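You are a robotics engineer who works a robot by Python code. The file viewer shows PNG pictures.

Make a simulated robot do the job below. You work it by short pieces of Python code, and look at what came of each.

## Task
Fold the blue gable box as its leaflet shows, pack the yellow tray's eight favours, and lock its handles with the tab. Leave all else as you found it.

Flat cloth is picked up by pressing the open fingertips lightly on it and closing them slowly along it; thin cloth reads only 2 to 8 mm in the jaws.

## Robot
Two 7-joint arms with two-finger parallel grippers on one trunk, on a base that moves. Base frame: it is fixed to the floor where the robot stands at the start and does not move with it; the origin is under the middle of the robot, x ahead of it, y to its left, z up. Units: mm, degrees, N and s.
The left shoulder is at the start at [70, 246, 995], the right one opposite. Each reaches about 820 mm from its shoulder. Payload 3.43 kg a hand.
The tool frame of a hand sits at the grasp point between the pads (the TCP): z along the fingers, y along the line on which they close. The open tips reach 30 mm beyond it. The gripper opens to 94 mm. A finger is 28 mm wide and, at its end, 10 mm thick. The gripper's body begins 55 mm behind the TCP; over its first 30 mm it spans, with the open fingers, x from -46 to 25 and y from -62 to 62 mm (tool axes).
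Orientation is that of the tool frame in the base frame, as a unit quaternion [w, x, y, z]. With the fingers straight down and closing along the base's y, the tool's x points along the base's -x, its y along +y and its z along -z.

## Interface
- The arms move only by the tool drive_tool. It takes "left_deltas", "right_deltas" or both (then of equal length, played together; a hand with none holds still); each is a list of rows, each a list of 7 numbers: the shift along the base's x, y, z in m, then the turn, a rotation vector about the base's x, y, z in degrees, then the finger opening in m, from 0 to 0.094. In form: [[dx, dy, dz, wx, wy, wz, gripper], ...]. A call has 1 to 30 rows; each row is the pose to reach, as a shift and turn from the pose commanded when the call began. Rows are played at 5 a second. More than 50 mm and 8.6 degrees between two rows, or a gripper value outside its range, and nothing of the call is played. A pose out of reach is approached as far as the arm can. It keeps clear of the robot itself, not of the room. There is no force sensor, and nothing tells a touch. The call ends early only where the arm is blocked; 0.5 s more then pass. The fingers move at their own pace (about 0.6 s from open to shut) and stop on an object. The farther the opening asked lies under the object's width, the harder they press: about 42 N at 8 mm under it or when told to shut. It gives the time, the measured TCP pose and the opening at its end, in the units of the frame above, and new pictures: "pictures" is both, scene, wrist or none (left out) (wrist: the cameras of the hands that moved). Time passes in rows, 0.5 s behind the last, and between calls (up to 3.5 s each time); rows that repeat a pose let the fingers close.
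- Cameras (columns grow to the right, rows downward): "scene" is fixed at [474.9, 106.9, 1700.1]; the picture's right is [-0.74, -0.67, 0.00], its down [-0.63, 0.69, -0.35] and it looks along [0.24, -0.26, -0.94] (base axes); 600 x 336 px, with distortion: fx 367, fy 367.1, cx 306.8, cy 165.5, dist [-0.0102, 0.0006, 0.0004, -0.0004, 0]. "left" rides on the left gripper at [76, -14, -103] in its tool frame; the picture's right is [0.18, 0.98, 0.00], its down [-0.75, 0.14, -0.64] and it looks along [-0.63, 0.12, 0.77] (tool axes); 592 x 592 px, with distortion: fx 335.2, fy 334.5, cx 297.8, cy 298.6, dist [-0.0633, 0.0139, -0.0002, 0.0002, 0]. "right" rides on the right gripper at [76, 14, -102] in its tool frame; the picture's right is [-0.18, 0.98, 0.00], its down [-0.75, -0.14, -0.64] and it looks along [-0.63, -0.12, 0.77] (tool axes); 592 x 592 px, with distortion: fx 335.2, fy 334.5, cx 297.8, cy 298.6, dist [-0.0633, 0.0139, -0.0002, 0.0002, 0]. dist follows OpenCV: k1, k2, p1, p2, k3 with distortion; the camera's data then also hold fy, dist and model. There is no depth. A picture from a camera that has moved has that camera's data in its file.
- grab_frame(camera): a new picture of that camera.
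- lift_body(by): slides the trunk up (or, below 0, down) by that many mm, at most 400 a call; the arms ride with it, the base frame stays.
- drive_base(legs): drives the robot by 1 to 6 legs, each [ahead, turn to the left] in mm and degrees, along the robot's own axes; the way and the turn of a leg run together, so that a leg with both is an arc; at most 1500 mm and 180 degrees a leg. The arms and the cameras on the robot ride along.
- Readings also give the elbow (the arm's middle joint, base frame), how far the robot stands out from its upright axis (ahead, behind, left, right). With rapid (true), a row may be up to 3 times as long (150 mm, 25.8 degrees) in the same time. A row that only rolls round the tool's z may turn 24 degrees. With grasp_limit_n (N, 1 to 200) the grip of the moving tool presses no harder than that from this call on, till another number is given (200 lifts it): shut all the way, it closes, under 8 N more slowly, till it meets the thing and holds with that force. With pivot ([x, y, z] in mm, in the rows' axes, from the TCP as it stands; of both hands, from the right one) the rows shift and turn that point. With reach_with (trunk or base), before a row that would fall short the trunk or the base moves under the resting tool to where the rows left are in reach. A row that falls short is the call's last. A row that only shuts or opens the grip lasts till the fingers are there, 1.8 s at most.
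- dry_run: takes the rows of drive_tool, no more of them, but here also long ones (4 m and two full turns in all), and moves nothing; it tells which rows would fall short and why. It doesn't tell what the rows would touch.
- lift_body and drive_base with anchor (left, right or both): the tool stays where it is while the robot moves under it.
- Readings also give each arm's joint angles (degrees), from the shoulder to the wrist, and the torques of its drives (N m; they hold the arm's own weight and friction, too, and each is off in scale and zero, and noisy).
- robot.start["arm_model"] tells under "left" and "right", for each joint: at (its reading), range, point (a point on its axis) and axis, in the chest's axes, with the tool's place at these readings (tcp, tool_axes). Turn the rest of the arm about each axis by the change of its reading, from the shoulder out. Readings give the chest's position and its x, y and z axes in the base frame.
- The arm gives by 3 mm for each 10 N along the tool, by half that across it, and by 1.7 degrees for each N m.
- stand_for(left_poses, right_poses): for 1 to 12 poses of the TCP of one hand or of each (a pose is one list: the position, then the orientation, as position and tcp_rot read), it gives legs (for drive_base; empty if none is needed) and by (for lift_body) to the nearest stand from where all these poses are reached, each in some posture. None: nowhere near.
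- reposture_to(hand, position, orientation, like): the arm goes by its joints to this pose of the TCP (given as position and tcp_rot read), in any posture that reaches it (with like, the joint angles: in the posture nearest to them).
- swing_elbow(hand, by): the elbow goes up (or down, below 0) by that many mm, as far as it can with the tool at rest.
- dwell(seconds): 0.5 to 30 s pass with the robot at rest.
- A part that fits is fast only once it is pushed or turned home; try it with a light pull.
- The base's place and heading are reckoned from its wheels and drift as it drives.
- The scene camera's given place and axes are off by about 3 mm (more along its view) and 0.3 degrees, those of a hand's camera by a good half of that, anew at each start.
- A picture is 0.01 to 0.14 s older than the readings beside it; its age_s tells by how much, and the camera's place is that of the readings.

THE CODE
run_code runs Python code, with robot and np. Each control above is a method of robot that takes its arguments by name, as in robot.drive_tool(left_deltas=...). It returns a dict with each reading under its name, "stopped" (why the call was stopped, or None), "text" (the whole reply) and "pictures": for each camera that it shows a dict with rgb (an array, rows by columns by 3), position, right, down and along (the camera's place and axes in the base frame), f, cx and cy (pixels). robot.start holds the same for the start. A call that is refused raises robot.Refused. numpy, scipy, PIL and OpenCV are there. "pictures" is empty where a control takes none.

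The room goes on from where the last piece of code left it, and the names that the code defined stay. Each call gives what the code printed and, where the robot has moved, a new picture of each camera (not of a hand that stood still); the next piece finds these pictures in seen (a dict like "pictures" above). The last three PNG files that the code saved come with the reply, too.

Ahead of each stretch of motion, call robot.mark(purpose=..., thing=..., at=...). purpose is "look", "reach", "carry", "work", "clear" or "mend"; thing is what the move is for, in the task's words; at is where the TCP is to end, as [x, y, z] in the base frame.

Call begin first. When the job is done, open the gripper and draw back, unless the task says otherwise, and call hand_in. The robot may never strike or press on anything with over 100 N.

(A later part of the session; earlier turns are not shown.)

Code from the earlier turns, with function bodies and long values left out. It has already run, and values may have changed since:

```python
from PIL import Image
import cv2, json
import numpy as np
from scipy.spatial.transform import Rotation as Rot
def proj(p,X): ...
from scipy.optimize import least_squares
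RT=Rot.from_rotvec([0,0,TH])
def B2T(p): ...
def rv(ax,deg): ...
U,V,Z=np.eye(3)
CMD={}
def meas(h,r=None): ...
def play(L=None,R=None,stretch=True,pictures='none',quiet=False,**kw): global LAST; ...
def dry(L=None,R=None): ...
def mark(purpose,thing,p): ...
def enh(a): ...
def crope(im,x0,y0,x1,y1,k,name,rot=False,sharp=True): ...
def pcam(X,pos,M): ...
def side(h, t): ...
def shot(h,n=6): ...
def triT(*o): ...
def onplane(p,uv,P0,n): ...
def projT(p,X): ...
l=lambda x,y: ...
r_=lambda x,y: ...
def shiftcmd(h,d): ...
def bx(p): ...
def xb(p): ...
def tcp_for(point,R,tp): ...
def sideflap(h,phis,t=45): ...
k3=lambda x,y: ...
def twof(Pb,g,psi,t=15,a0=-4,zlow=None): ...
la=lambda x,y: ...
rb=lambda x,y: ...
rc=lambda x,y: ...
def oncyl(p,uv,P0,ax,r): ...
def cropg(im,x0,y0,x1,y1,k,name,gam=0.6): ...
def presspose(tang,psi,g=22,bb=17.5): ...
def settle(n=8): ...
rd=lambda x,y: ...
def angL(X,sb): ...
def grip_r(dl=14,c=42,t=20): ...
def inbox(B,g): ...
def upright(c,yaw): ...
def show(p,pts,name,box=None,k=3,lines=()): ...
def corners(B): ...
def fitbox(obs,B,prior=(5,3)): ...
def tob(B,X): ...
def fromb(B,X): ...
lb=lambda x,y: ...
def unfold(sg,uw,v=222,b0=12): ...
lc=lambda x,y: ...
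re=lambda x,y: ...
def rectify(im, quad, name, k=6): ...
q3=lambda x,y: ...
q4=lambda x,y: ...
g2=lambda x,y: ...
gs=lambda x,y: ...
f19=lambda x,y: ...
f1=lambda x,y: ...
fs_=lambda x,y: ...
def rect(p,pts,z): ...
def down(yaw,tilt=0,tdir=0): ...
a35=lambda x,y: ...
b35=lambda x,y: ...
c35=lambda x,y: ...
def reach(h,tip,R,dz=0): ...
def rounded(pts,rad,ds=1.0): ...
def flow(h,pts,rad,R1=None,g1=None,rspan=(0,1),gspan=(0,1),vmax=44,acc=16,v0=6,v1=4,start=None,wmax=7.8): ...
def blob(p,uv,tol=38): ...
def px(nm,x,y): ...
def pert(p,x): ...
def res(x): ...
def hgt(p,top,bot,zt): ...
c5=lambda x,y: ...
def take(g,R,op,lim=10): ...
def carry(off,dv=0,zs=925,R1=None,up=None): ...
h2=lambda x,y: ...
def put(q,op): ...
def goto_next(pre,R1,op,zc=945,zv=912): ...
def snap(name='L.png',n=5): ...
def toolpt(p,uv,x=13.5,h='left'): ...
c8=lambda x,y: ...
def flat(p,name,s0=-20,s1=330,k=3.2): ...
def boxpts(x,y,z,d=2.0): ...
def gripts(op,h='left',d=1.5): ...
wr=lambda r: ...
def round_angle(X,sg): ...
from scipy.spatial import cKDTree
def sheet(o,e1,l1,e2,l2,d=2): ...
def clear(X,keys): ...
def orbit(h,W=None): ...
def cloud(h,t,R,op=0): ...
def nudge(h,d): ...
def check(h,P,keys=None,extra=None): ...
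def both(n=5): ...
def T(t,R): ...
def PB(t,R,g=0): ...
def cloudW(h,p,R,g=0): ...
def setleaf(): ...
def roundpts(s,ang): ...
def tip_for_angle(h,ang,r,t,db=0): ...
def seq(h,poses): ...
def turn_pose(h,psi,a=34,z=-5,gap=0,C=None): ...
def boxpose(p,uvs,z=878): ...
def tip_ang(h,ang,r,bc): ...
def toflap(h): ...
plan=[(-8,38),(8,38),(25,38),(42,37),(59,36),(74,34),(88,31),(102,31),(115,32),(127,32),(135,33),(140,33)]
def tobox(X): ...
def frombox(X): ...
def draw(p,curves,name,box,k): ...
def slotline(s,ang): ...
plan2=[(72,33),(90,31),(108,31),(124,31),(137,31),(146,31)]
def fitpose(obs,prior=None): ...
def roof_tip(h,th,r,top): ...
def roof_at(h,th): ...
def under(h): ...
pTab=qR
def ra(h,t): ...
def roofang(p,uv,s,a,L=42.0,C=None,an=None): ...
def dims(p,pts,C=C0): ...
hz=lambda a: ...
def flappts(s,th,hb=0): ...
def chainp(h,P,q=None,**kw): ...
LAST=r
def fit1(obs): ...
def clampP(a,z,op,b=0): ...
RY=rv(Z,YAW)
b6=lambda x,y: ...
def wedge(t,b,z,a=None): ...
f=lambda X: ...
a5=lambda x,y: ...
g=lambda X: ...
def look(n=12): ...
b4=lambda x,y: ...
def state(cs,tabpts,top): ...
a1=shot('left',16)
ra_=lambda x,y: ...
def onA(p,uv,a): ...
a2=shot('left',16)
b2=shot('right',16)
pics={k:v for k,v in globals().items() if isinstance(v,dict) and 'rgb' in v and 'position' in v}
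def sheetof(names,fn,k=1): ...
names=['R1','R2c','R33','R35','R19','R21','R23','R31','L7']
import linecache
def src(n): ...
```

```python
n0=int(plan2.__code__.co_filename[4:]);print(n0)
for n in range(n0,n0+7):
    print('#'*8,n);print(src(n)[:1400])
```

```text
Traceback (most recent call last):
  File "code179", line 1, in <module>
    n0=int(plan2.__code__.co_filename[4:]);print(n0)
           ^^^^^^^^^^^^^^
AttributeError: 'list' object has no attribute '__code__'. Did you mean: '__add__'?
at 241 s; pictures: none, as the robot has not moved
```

```python
# tab outline from the flat view, by a homography on the handle's known crease + plane
bt=lambda x,y:(110+(x+.5)/4-.5,110+(y+.5)/4-.5)
def fitplane_tab():
    pts={'h0':(89,38),'c0':(80,348),'c1':(1357,105),'t0':(313,405),'t1':(1100,262),'n0':(153,498),'n1':(1305,297),'e0':(365,458),'e1':(1060,333)}
    def M(x): return {'h0':(-63.8,-42),'c0':(-x[0],0),'c1':(x[0],0),'t0':(-x[1],x[2]),'t1':(x[1],x[2]),'n0':(-x[3],x[4]),'n1':(x[3],x[4]),'e0':(-x[5],x[6]),'e1':(x[5],x[6])}
    def W(x,m): return frombox(np.array([0,-38.5,0])+x[7:10]+Rot.from_rotvec(np.radians(x[10:13])).apply([m[0],-(m[1]+42),0]))
    def res(x):
        m=M(x);r=[projT(pTab,W(x,m[k]))[0]-bt(*u) for k,u in pts.items()]
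        r.append(projT(pTab,W(x,(63.8,-42)))[0]-h2(858,110));return np.r_[np.concatenate(r)/.4,x[7:10]/3,x[10:13]/3]
    o=least_squares(res,np.r_[60.4,36,12,52,19,31,19,np.zeros(6)]);x=o.x;print(x.round(1),np.abs(o.fun).max().round(1))
    Q=RY*Rot.from_rotvec(np.radians(x[10:13]));O=W(x,(0,0))
    for u in [(320,425),(340,446),(365,458),(420,456),(720,404),(1000,351),(1060,333),(1085,305),(1097,283),(800,577),(88,556),(47,515),(1437,280)]:
        X=Q.inv().apply(onplane(pTab,bt(*u),O,Q.apply(Z))-O);print(u,X[0].round(1),(-X[1]).round(1))
fitplane_tab()
for nm,uv,aa_ in (('ridge L',(430,775),-60.4),('ridge R',(655,790),-60.4),('fing L',(385,708),-56),('fing R',(765,780),-56)):
    print(nm,onA(a2,ra_(*uv),aa_).round(1))
for nm,uv,aa_ in (('ridge L',(468,775),-60.4),('ridge R',(622,782),-60.4),('fing L',(385,708),-53.6),('fing R',(765,780),-53.6)):
    print('before',nm,onA(a1,ra_(*uv),aa_).round(1))
crope(b2['rgb'],165,80,485,290,4,'b.png');crope(a2['rgb'],200,120,430,290,5,'a.png')
```

```text
[60.8 35.9 12.  51.6 18.9 31.  18.6  1.5 -1.7 -0.5  1.4  0.  -0.1] 1.2
(320, 425) -35.2 14.4
(340, 446) -33.3 17.0
(365, 458) -30.8 18.8
(420, 456) -25.6 19.6
(720, 404) 1.7 19.8
(1000, 351) 25.9 19.3
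(1060, 333) 31.2 18.5
(1085, 305) 33.7 16.1
(1097, 283) 35.1 14.1
(800, 577) 6.7 37.5
(88, 556) -58.0 23.7
(47, 515) -62.7 18.4
(1437, 280) 62.4 19.3
ridge L [-60.4   4.9  22.9]
ridge R [-60.4  -4.3  23.8]
fing L [-56.    7.8  23.9]
fing R [-56.   -8.5  23.4]
before ridge L [-60.4   3.8  20.7]
before ridge R [-60.4  -2.4  21.5]
before fing L [-53.6   8.6  20.6]
before fing R [-53.6  -7.8  20.1]
at 241 s; pictures: b.png, a.png
```

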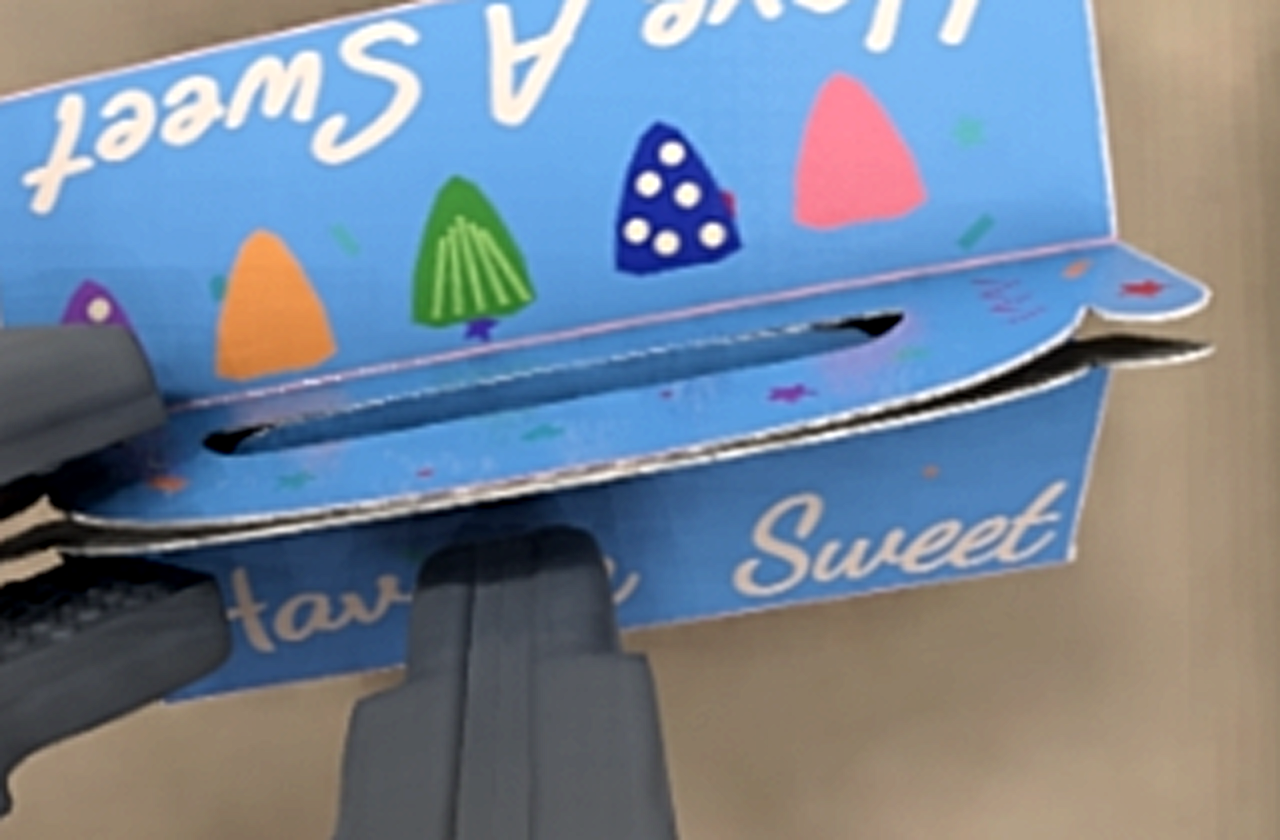

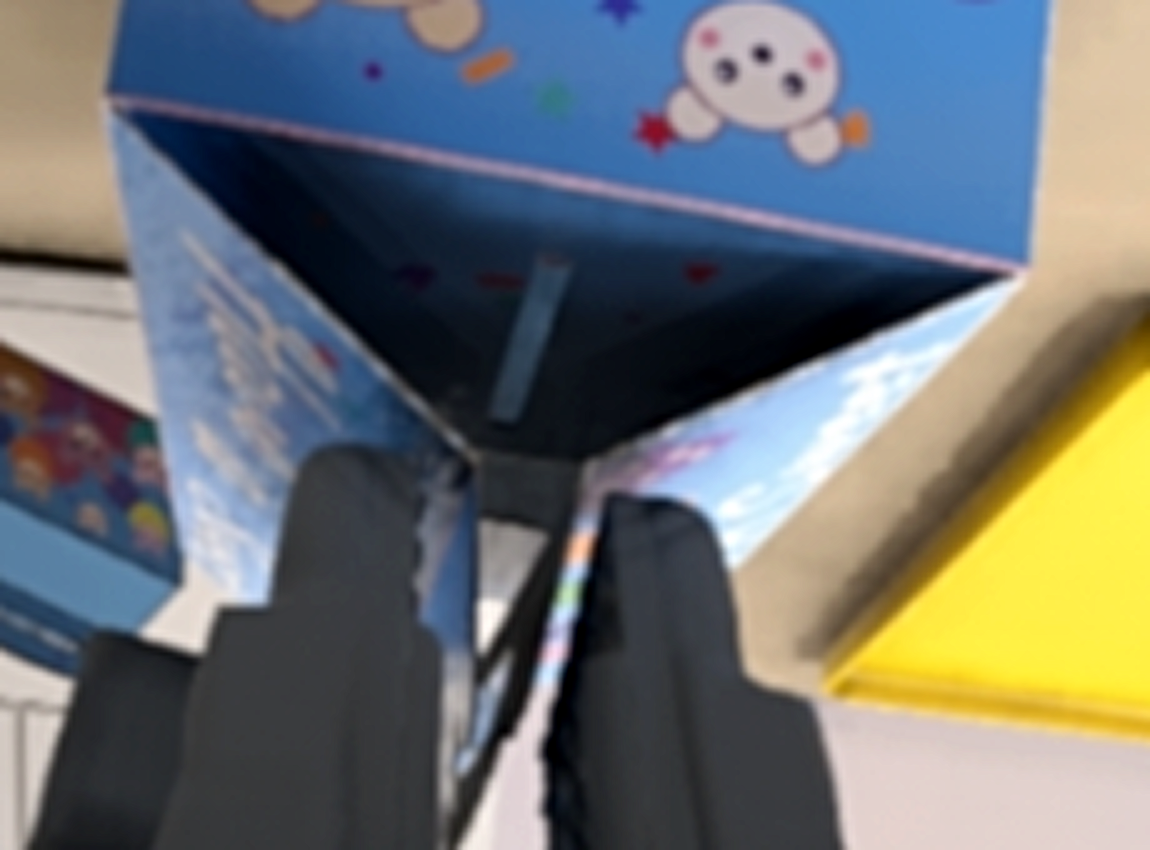

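```python
print(LAST['right_joint angles'] if 'right_joint angles' in LAST else [k for k in LAST])
print([ (j['range']) for j in robot.start['arm_model']['right']['joints']] if 'joints' in robot.start['arm_model']['right'] else robot.start['arm_model']['right'].keys())
def heel(t,b,z,a=0,psi=0):
    R=rv(Z,psi)*side('right',t);return PB(np.array([a,b,z])+R.apply([13.5,0,0]),R)
pm,Rm=meas('right');print('heel now',tobox(pm+Rm.apply([-13.5,0,30])).round(1))
for t,psi in ((8,0),(4,0),(2,0),(4,10),(4,-10),(0,10),(0,-10)):
    P=flow('right',[heel(8,-37,63)[0],heel(t,6,63,0,psi)[0],heel(t,6,27,0,psi)[0]],[(14,14),(8,8)],heel(t,6,27,0,psi)[1],0,vmax=22)
    print(t,psi,len(P));dry(R=P)
```

```text
[104.9, 18.4, 49.7, 90.0, -53.6, -56.1, 169.3]
dict_keys(['at', 'range', 'point', 'axis', 'slides', 'tcp', 'tool_axes'])
heel now [ -5.8 -38.8  33. ]
8 0 7
right 7 every row is in reach
4 0 7
right 7 every row is in reach
2 0 7
right 7 every row is in reach
4 10 7
right 7 every row is in reach
4 -10 7
right 7 every row is in reach
0 10 8
right 8 every row is in reach
0 -10 8
right 8 every row is in reach
at 241 s; pictures: scene
```

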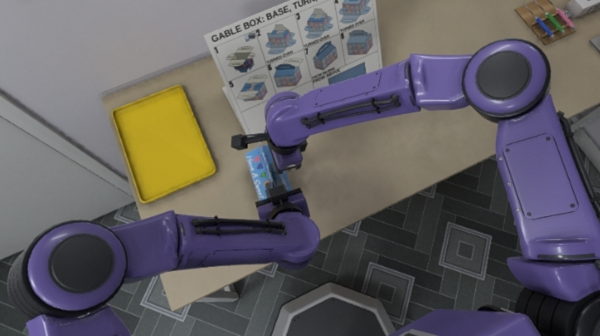

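```python
TH_=2;AH=2
Lc=[clampP(-55.8,20.5,14),clampP(-55.5,18.3,13),clampP(-55.5,16.9,11),clampP(-55.5,16.7,5),clampP(-55.5,16.7,0),clampP(-55.5,16.7,0)]
e=heel(TH_,5.5,36,AH)
Rc_=flow('right',[heel(8,-39,69,-3)[0],heel(TH_,6.5,69,AH)[0],e[0]],[(16,14),(9,12)],e[1],0,rspan=(20,-25),vmax=16,v1=3)
Ln=Lc+[Lc[-1]]*(len(Rc_)-len(Lc))
HP=cKDTree(np.vstack([flappts(1,66.5,66.5),flappts(-1,66.5,66.5)]));HP2=cKDTree(np.vstack([flappts(1,54,47),flappts(-1,54,47)]))
for l_,r_ in zip(Ln,Rc_):
    X=np.vstack(cloudW('right',*r_));print(tobox(r_[0]+r_[1].apply([-13.5,0,30])).round(),'left',cKDTree(np.vstack(cloudW('left',*l_))).query(X)[0].min().round(),'handles',HP.query(X)[0].min().round(1),HP2.query(X)[0].min().round(1),clear(X,['leaf']))
dry(R=Rc_)
```

```text
[ -4. -39.  45.] left 19.0 handles 12.0 10.4 {'leaf': 176.1}
[ -3. -38.  61.] left 31.0 handles 14.7 11.6 {'leaf': 183.1}
[ -2. -29.  69.] left 38.0 handles 17.1 9.6 {'leaf': 184.9}
[ -0. -14.  69.] left 39.0 handles 15.3 7.7 {'leaf': 181.9}
[ 1. -0. 69.] left 40.0 handles 14.1 6.4 {'leaf': 179.7}
[ 2.  6. 60.] left 34.0 handles 7.9 5.8 {'leaf': 174.4}
[ 2.  6. 44.] left 25.0 handles 5.3 3.6 {'leaf': 166.5}
[ 2.  6. 36.] left 23.0 handles 4.8 2.3 {'leaf': 162.3}
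right 8 every row is in reach
at 241 s; pictures: scene
```

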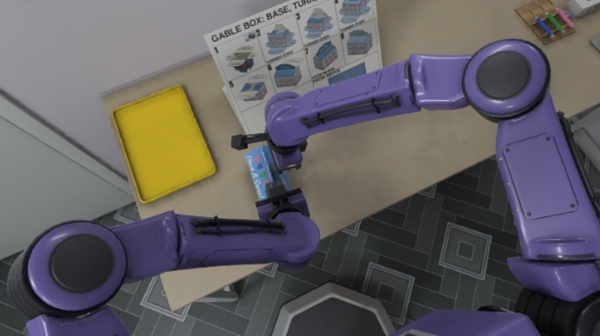

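```python
mark('mend','handles and locking tab',Rc_[-1][0])
play(L=Ln,R=Rc_)
a3=shot('left',14);b3=shot('right',14)
crope(b3['rgb'],140,120,480,340,4,'b.png');crope(a3['rgb'],170,140,420,340,5,'a.png')
pm,Rm=meas('right');print('heel',tobox(pm+Rm.apply([-13.5,0,30])).round(1),'cam',tobox(B2T(b3['position'])).round(1))
```

```text
t 242.7 chest z 1255.4
left at [629.3 239.3 928.5] err [-0.4 -0.4  2.2] rot err [ 0.4  0.  -0.2] w 1.1 q [102.8, 0.4, 46.0, 110.6, 15.9, 77.4, -71.8]
right at [698.  249.7 945.4] err [-1.8 -0.1  0.1] rot err [0.3 0.2 0. ] w 0.1 q [114.0, -5.5, 33.3, 78.7, -24.5, -52.0, 158.2]
heel [ 0.1  5.4 36.1] cam [ 15.7  88.8 170.8]
at 243 s; pictures: scene, right, left, b.png, a.png
```

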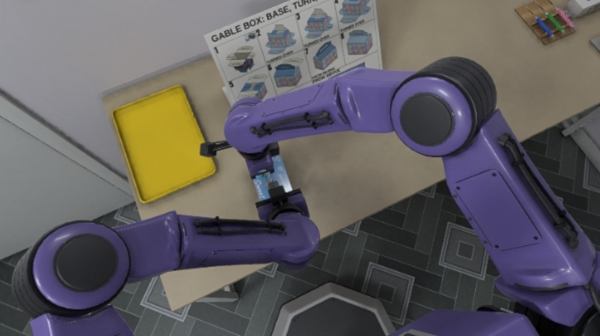

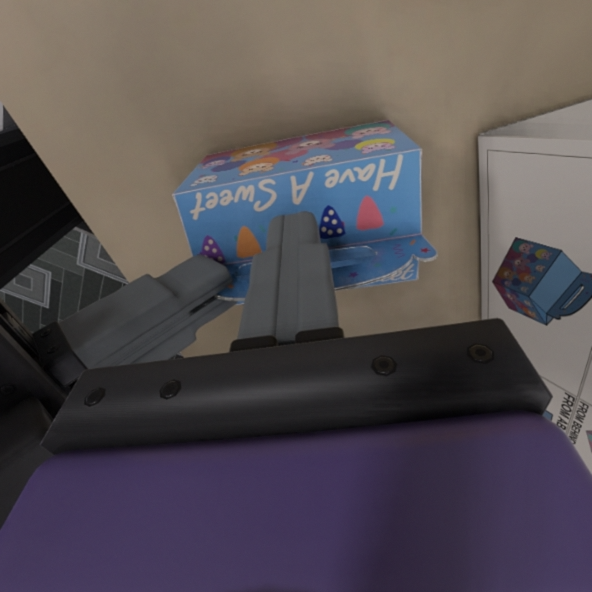

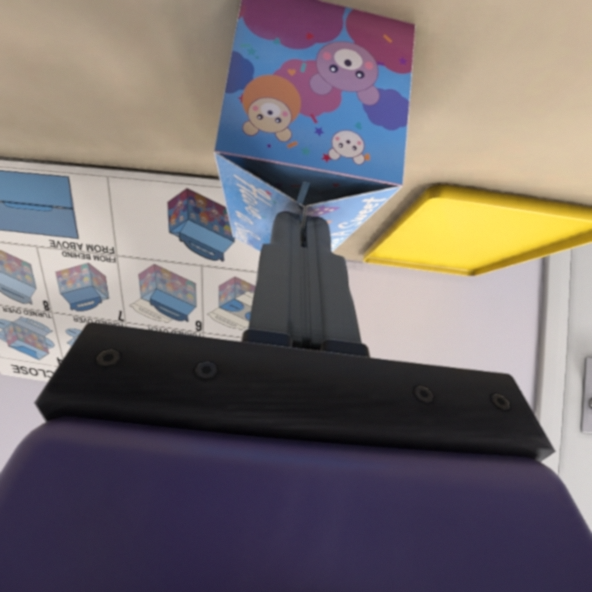

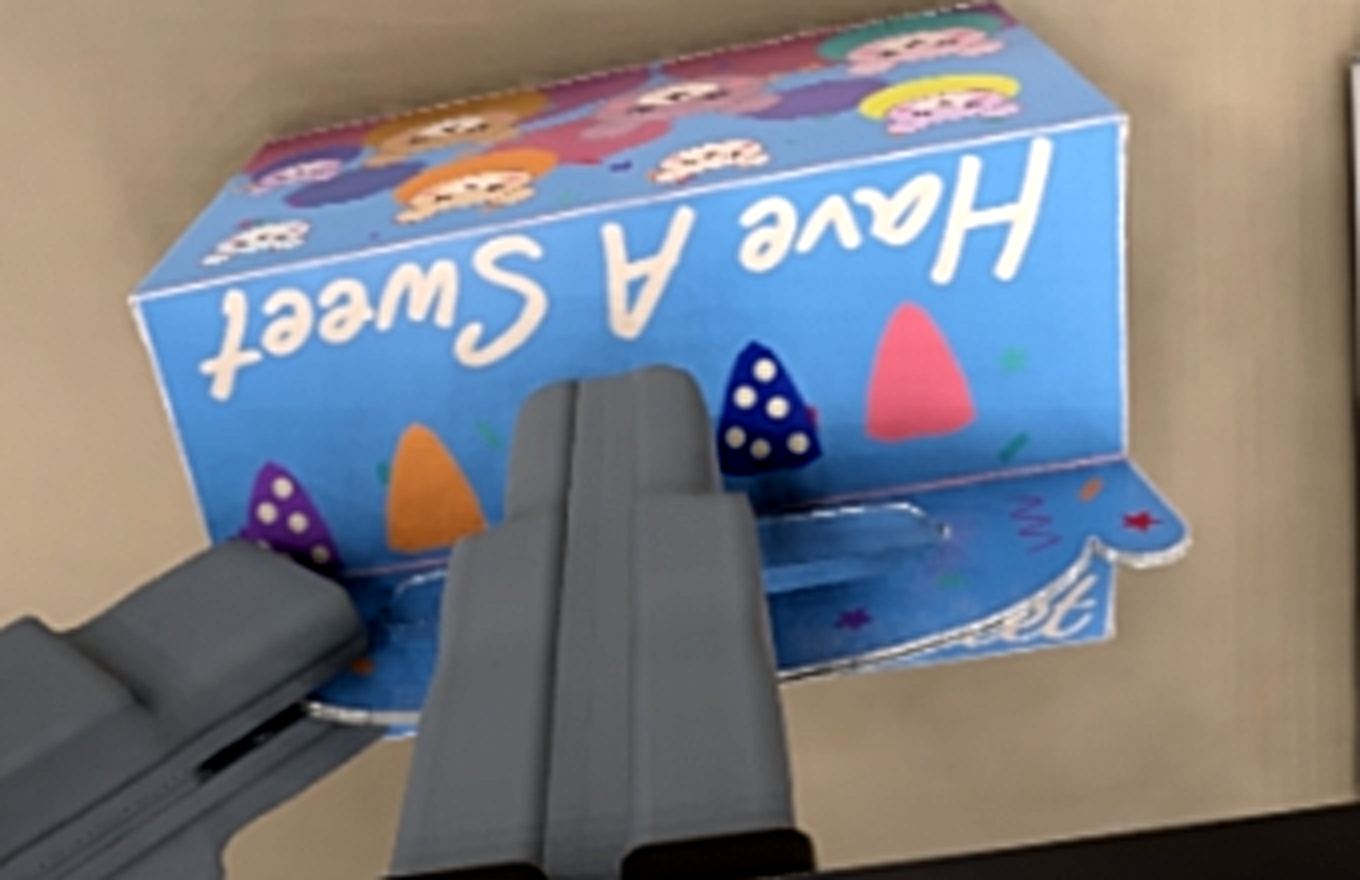

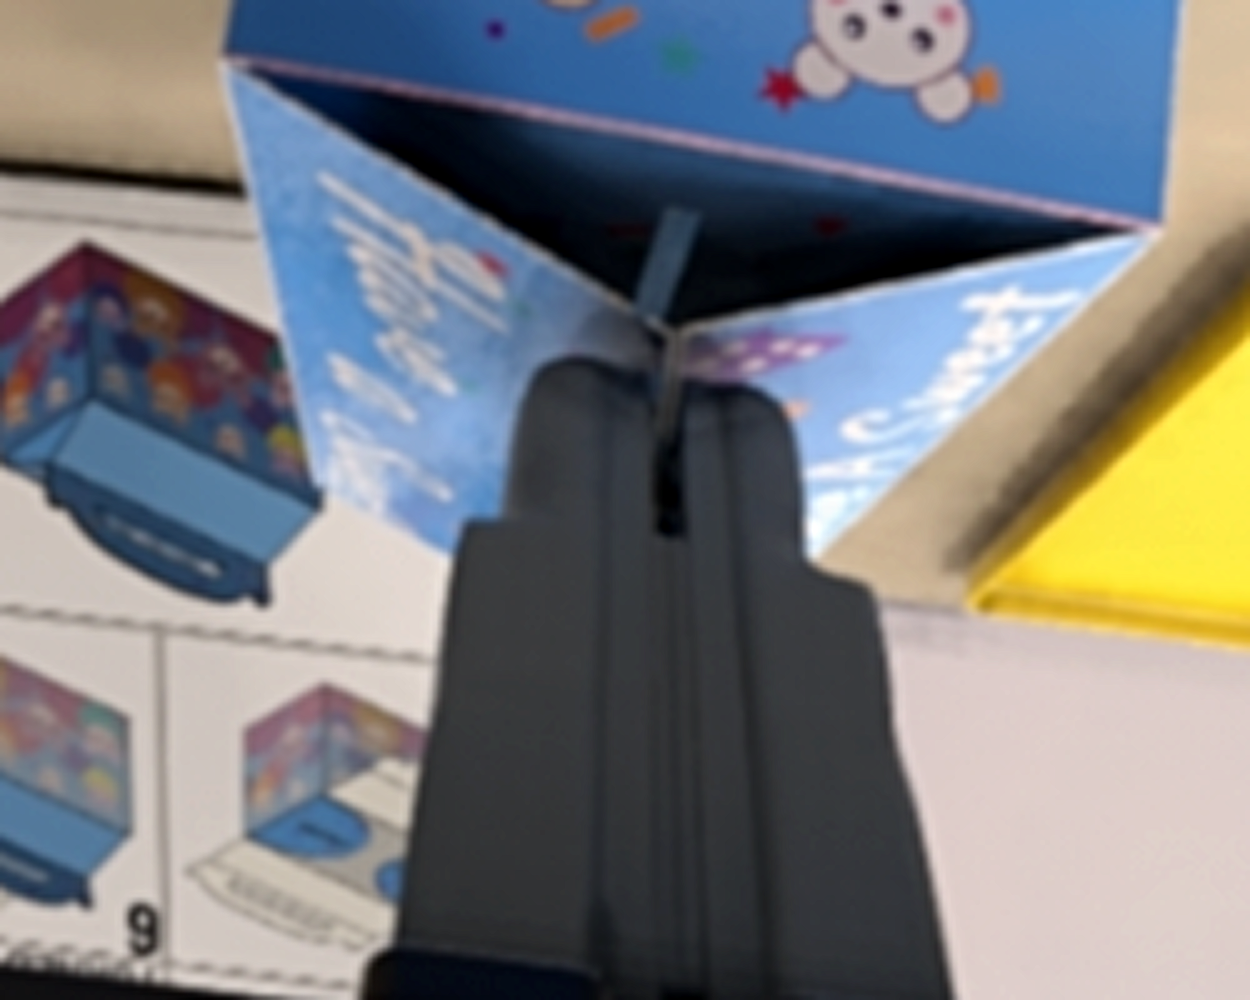

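```python
bc4=lambda x,y:(140+(x+.5)/4-.5,120+(y+.5)/4-.5)
TABO=np.array([(35.9,0),(35.2,2.3),(33.5,4.6),(31,6.6),(25.7,7.5),(15,7.8),(0,7.8)])
def tabcurve(phi,zh=28.6,bh=-0.3,n=40):
    t=np.linspace(0,len(TABO)-1,n);aa_=np.interp(t,range(len(TABO)),TABO[:,0]);r=np.interp(t,range(len(TABO)),TABO[:,1]);f=np.radians(phi)
    C=np.c_[aa_,bh+r*np.sin(f),zh+r*np.cos(f)];return np.vstack([C,C*[-1,1,1]])
def boxfit(p,obs):
    x,e=fit1([(p,m,u) for m,u in obs]);return x,e,(lambda X:rv(Z,x[3]).inv().apply(np.array(X)-x[:3])),(lambda X:x[:3]+rv(Z,x[3]).apply(X))
x,e,f,g=boxfit(b3,[([-63.8,38.8,0],bc4(133,300)),([63.8,38.8,0],bc4(1128,118)),([63.8,-38.8,0],bc4(1112,637)),([-63.8,38.8,-77.6],bc4(268,143)),([63.8,38.8,-77.6],bc4(1000,4))])
print(x.round(1),e,'heel',f(pm+Rm.apply([-13.5,0,30])).round(1),'toe px',(projT(b3,pm+Rm.apply([13.5,0,30]))[0]-[140,120])*4)
Qx=rv(Z,x[3])
for nm,u in (('ridge',(1127,457)),('ridge',(770,507)),('ridge',(360,575)),('hole corner',(948,537)),('notch',(1097,540)),('hole top',(790,590))):
    print(nm,f(onplane(b3,bc4(*u),g([0,.5,0]),Qx.apply(V))).round(1))
print('ridge on a=60.8',f(onplane(b3,bc4(1127,457),g([60.8,0,0]),Qx.apply(U))).round(1))
def overlay(p,g,curves,name,box,k):
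    x0,y0,x1,y1=box;a=cv2.resize(enh(p['rgb'][y0:y1,x0:x1]),None,fx=k,fy=k,interpolation=cv2.INTER_CUBIC)
    for C,col in curves:
        for X in C:
            u=(projT(p,g(X))[0]+.5-[x0,y0])*k;cv2.circle(a,(int(round(u[0])),int(round(u[1]))),2,col,-1)
    Image.fromarray(a).save(name)
overlay(b3,g,[(tabcurve(ph,n=14),c) for ph,c in ((60,(0,200,0)),(75,(255,255,0)),(90,(255,0,0)),(110,(255,0,255)))],'a.png',(315,225,405,285),14)
crope(b3['rgb'],315,225,405,285,14,'b.png')
```

```text
[696.5 232.3 879.5  -5.7] 2.0 heel [-0.5  5.1 35.4] toe px [603.7 376.1]
ridge [60.9  0.5 14. ]
ridge [14.8  0.5 13.1]
ridge [-41.7   0.5  14.3]
hole corner [35.8  0.5 27.1]
notch [52.4  0.5 32.5]
hole top [15.8  0.5 33.8]
ridge on a=60.8 [60.8  0.7 14.3]
at 243 s; pictures: a.png, b.png
```

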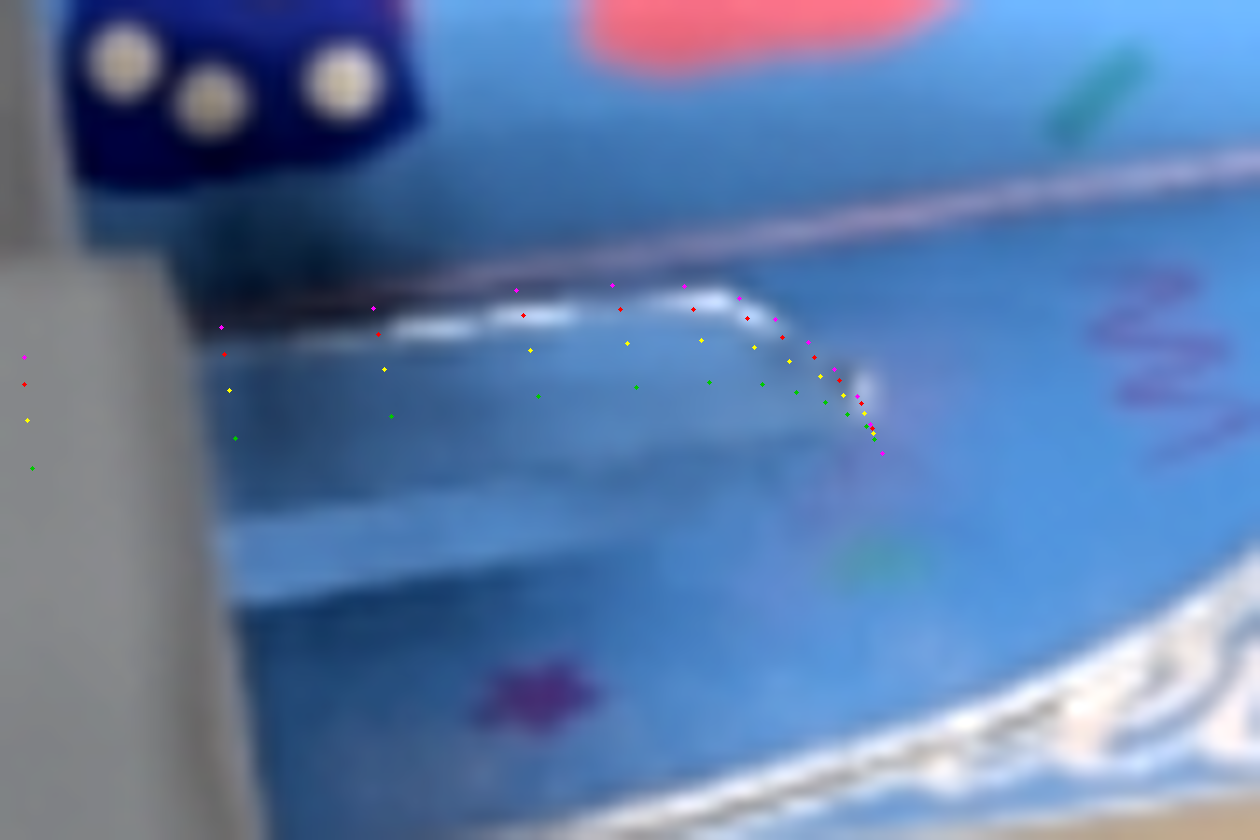

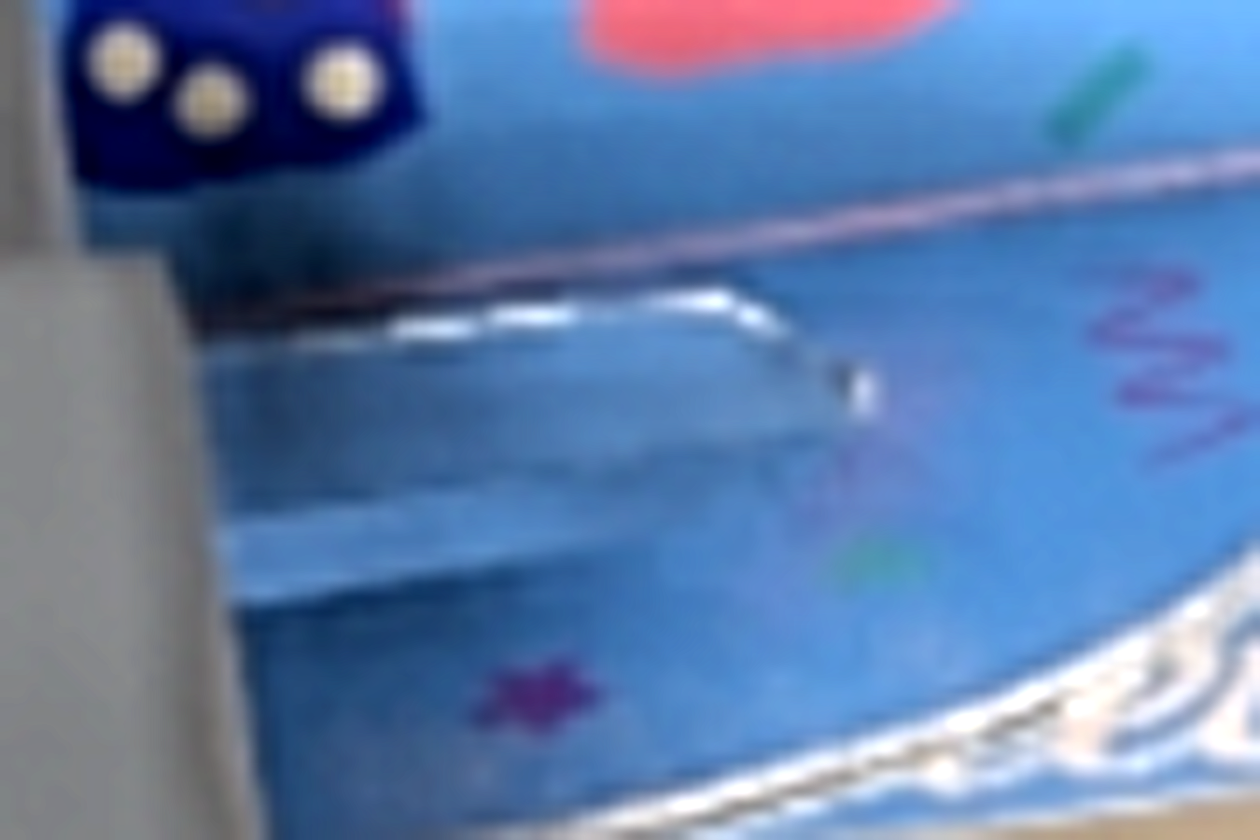

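```python
P=[heel(TH_,5.3,z_,AH) for z_ in (32.5,30,28.5,27.3,27.3)]
mark('work','locking tab',P[-1][0])
play(R=P)
def tabview(n=14):
    b=shot('right',n);crope(b['rgb'],315,225,405,285,14,'b.png');crope(b['rgb'],140,120,480,340,4,'a.png')
    pm,Rm=meas('right');print('heel',tobox(pm+Rm.apply([-13.5,0,30])).round(1),'left err',(meas('left')[0]-CMD['left'][0]).round(1),LAST['right_joint torques']);return b
b4_=tabview()
```

```text
t 243.7 chest z 1255.4
right at [698.2 248.9 936.9] err [-1.5 -0.6  0.3] rot err [0.2 0.1 0. ] w 0.1 q [113.0, -5.9, 32.7, 78.0, -24.9, -51.2, 157.8]
heel [ 0.5  4.6 27.6] left err [-0.4 -0.4  2.2] [15.59, 4.72, 3.74, -6.33, -0.05, 0.06, 0.01]
at 244 s; pictures: scene, right, b.png, a.png
```

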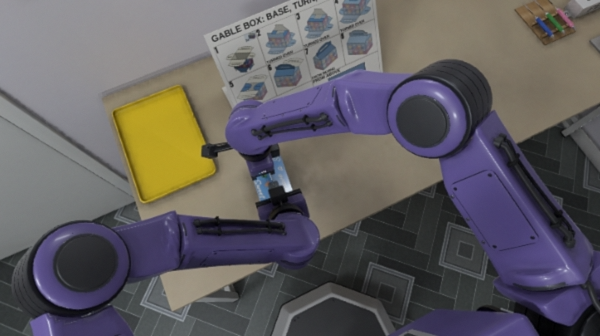

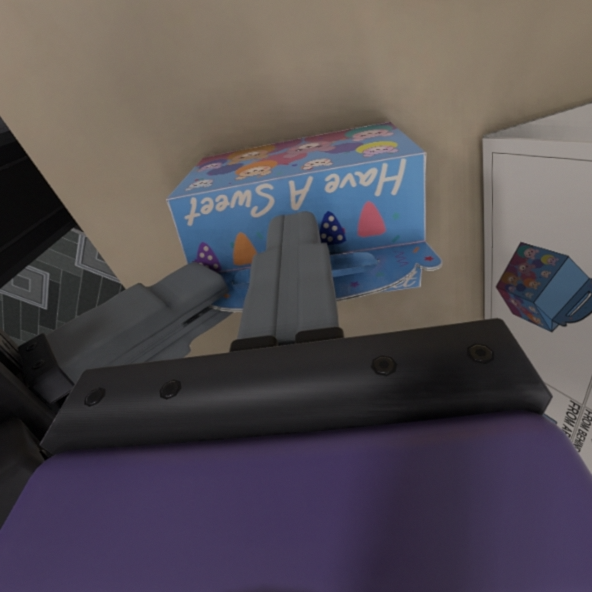

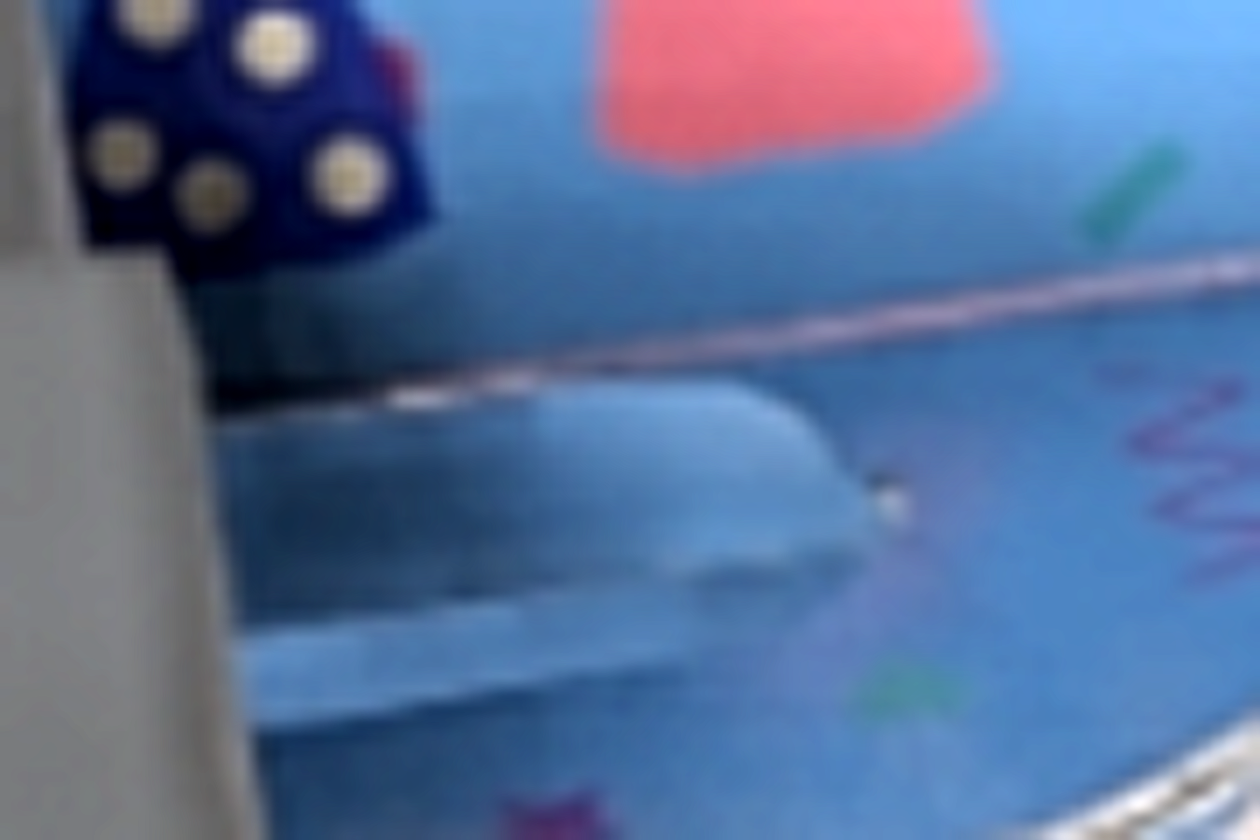

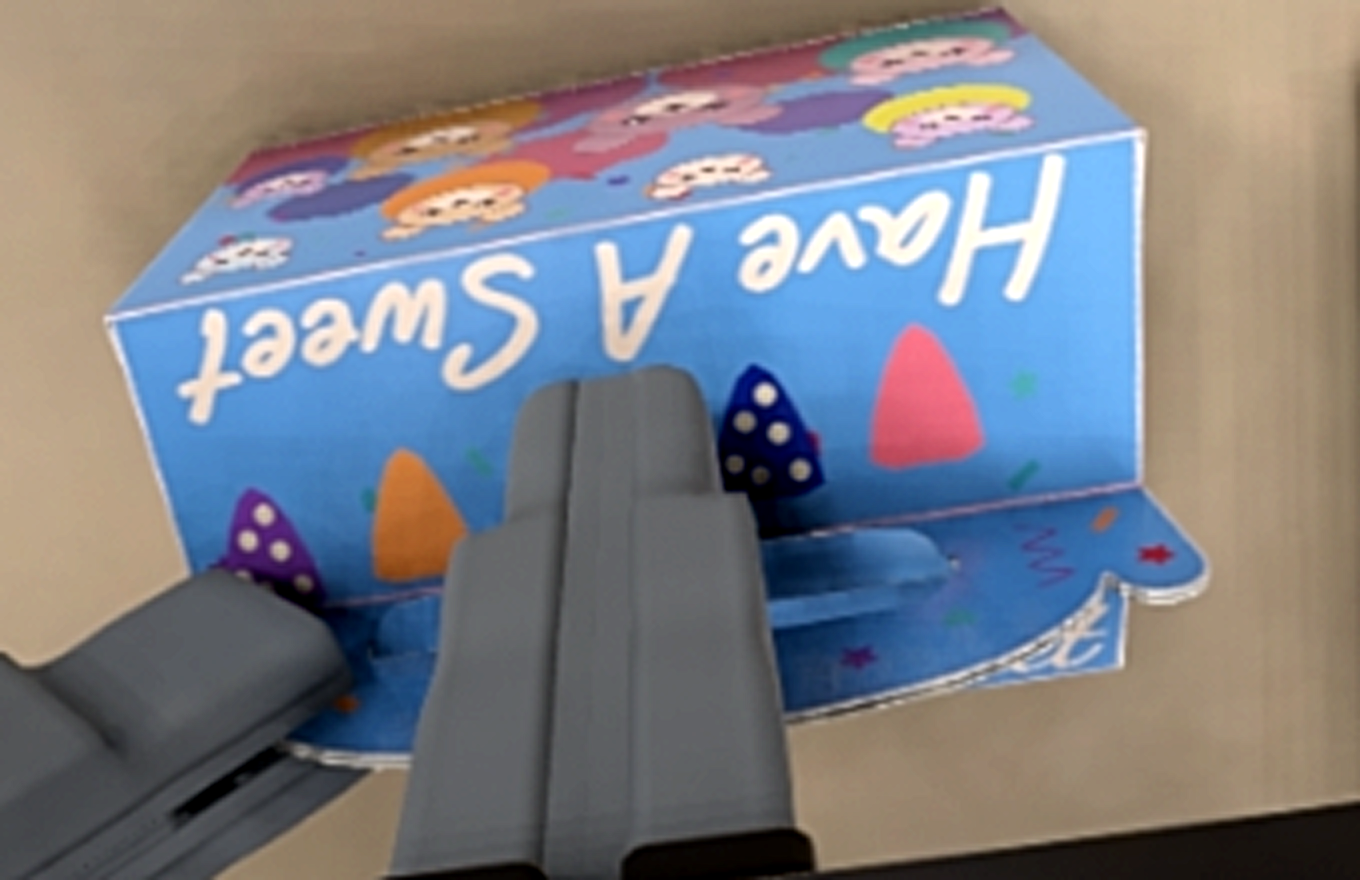

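```python
c14=lambda x,y:(315+(x+.5)/14-.5,225+(y+.5)/14-.5)
def tabangle(p,ridge,edge,zr=16.3):
    # the ridge line fixes b at the known ridge height; the tab's outline then gives its angle
    Rg=np.array([tobox(onplane(p,u,frombox([0,0,zr]),Z)) for u in ridge]);k=np.polyfit(Rg[:,0],Rg[:,1],1);best=[]
    for ph in np.arange(40,160,1.):
        C=tabcurve(ph,zr+12,-0.8,200);C[:,1]+=np.polyval(k,C[:,0]);uv=proj(p,RT.apply(frombox(C)))
        best.append((np.sqrt(np.mean([np.linalg.norm(uv-u,axis=1).min()**2 for u in edge])),ph))
    best.sort();return best[0][1],round(best[0][0],2),Rg[:,1].round(1)
print('before',tabangle(b3,[c14(520,276),c14(900,213),c14(1250,162)],[c14(430,329),c14(530,316),c14(700,299),c14(765,322)]))
print('now',tabangle(b4_,[c14(660,352),c14(900,320),c14(1250,268)],[c14(420,398),c14(520,385),c14(700,381),c14(780,405)]))
```

```text
before (np.float64(74.0), np.float64(0.28), array([1.8, 2.1, 2.1]))
now (np.float64(89.0), np.float64(0.12), array([1.9, 1.8, 1.9]))
at 244 s; pictures: none, as the robot has not moved
```

```python
P=[heel(TH_,5.9,26.3,AH),heel(TH_,6.1,25.5,AH),heel(TH_,6.1,25.5,AH)]
mark('work','locking tab',P[-1][0])
play(R=P)
b5_=tabview()
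```

```text
t 244.7 chest z 1255.4
right at [699.4 249.2 935.2] err [-0.4 -1.2  0.4] rot err [0.3 0.2 0. ] w 0.1 q [112.7, -6.1, 32.7, 77.6, -24.8, -51.2, 157.8]
heel [ 1.6  5.1 25.9] left err [-0.4 -0.4  2.2] [15.79, 3.49, 3.81, -6.68, -0.07, 0.17, -0.01]
at 245 s; pictures: scene, b.png, a.png
```

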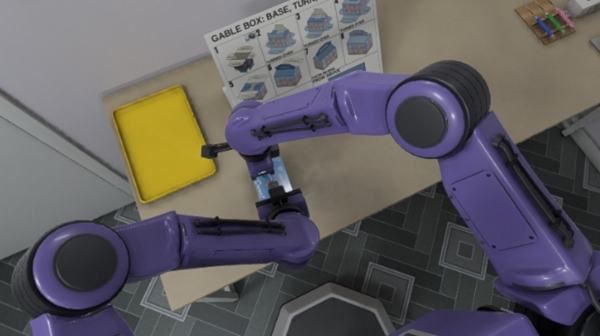

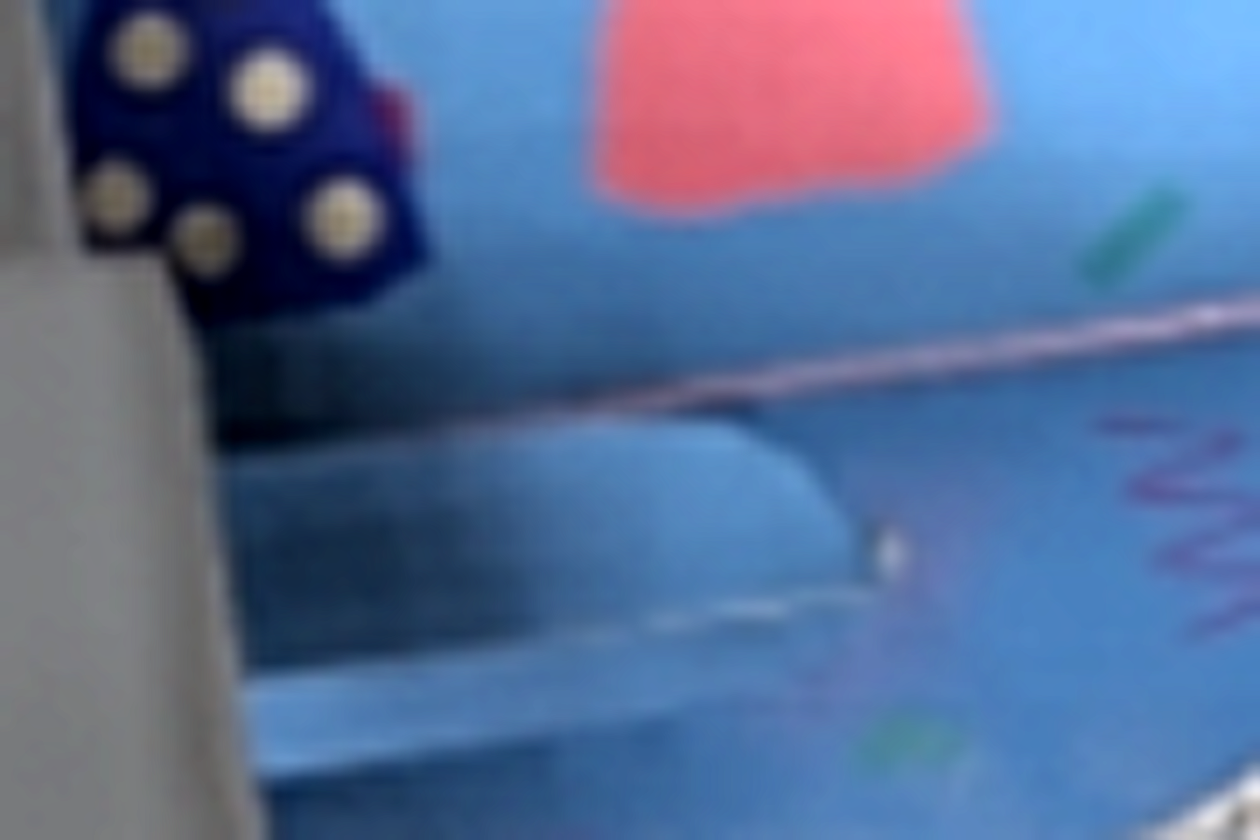

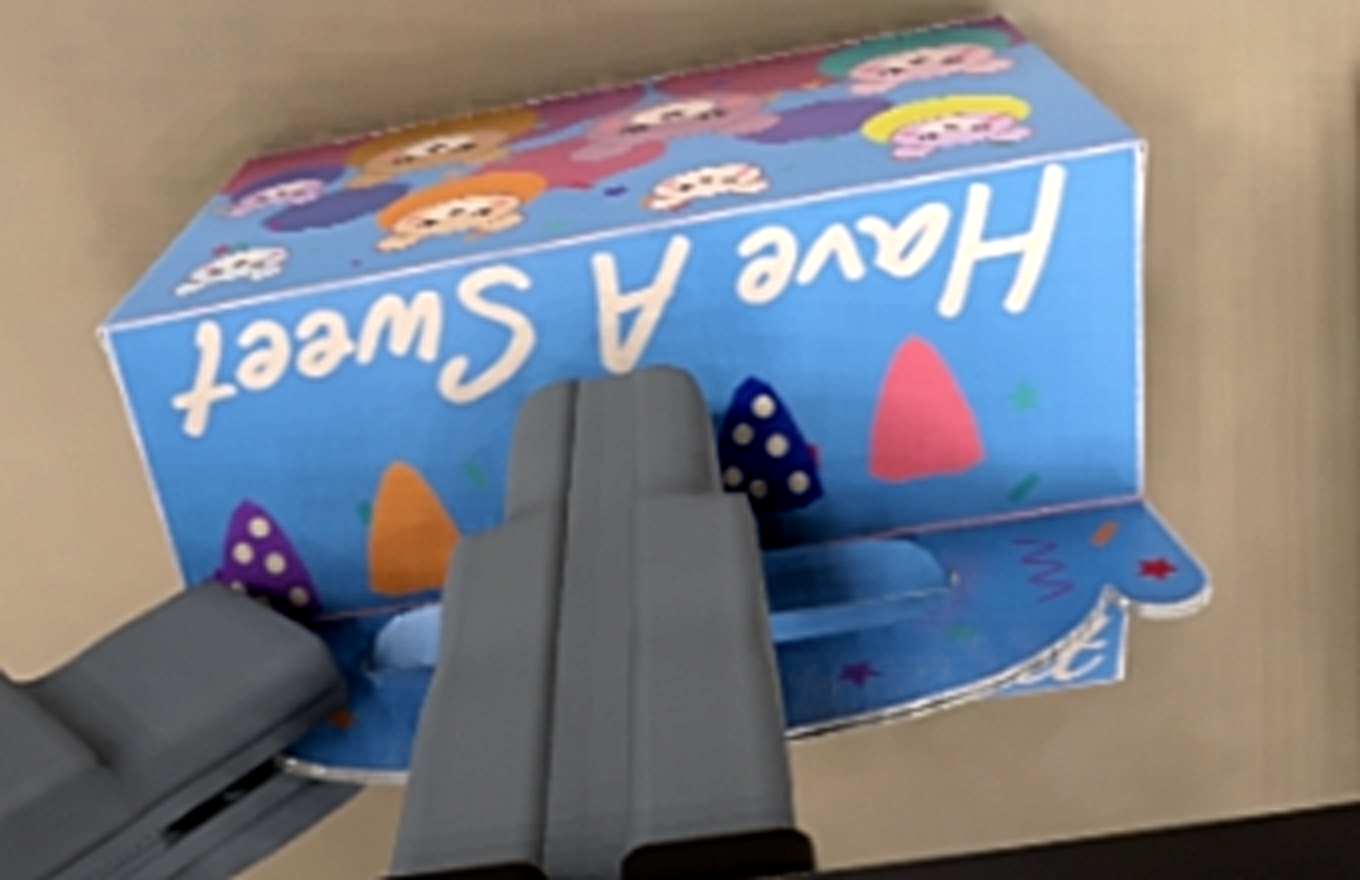

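```python
print('pressed',tabangle(b5_,[c14(660,397),c14(900,364),c14(1250,311)],[c14(320,449),c14(420,438),c14(600,415),c14(720,420),c14(800,466),c14(840,520)]))
P=[heel(TH_,6.3,28.5,AH),heel(TH_,7,33,AH),heel(TH_,8,38,AH)]
mark('clear','locking tab',P[-1][0])
play(R=P)
settle(4)
b6_=tabview()
```

```text
pressed (np.float64(97.0), np.float64(0.51), array([1.6, 1.5, 1.7]))
t 246.4 chest z 1255.4
right at [698.5 250.4 947.3] err [-1.5 -1.8  0. ] rot err [0.3 0.2 0. ] w 0.1 q [114.3, -6.0, 33.1, 78.3, -23.8, -52.2, 158.0]
heel [ 0.6  6.2 38. ] left err [-0.4 -0.4  2.2] [16.11, 3.49, 4.41, -7.32, 0.11, 0.0, 0.06]
at 246 s; pictures: scene, right, b.png, a.png
```

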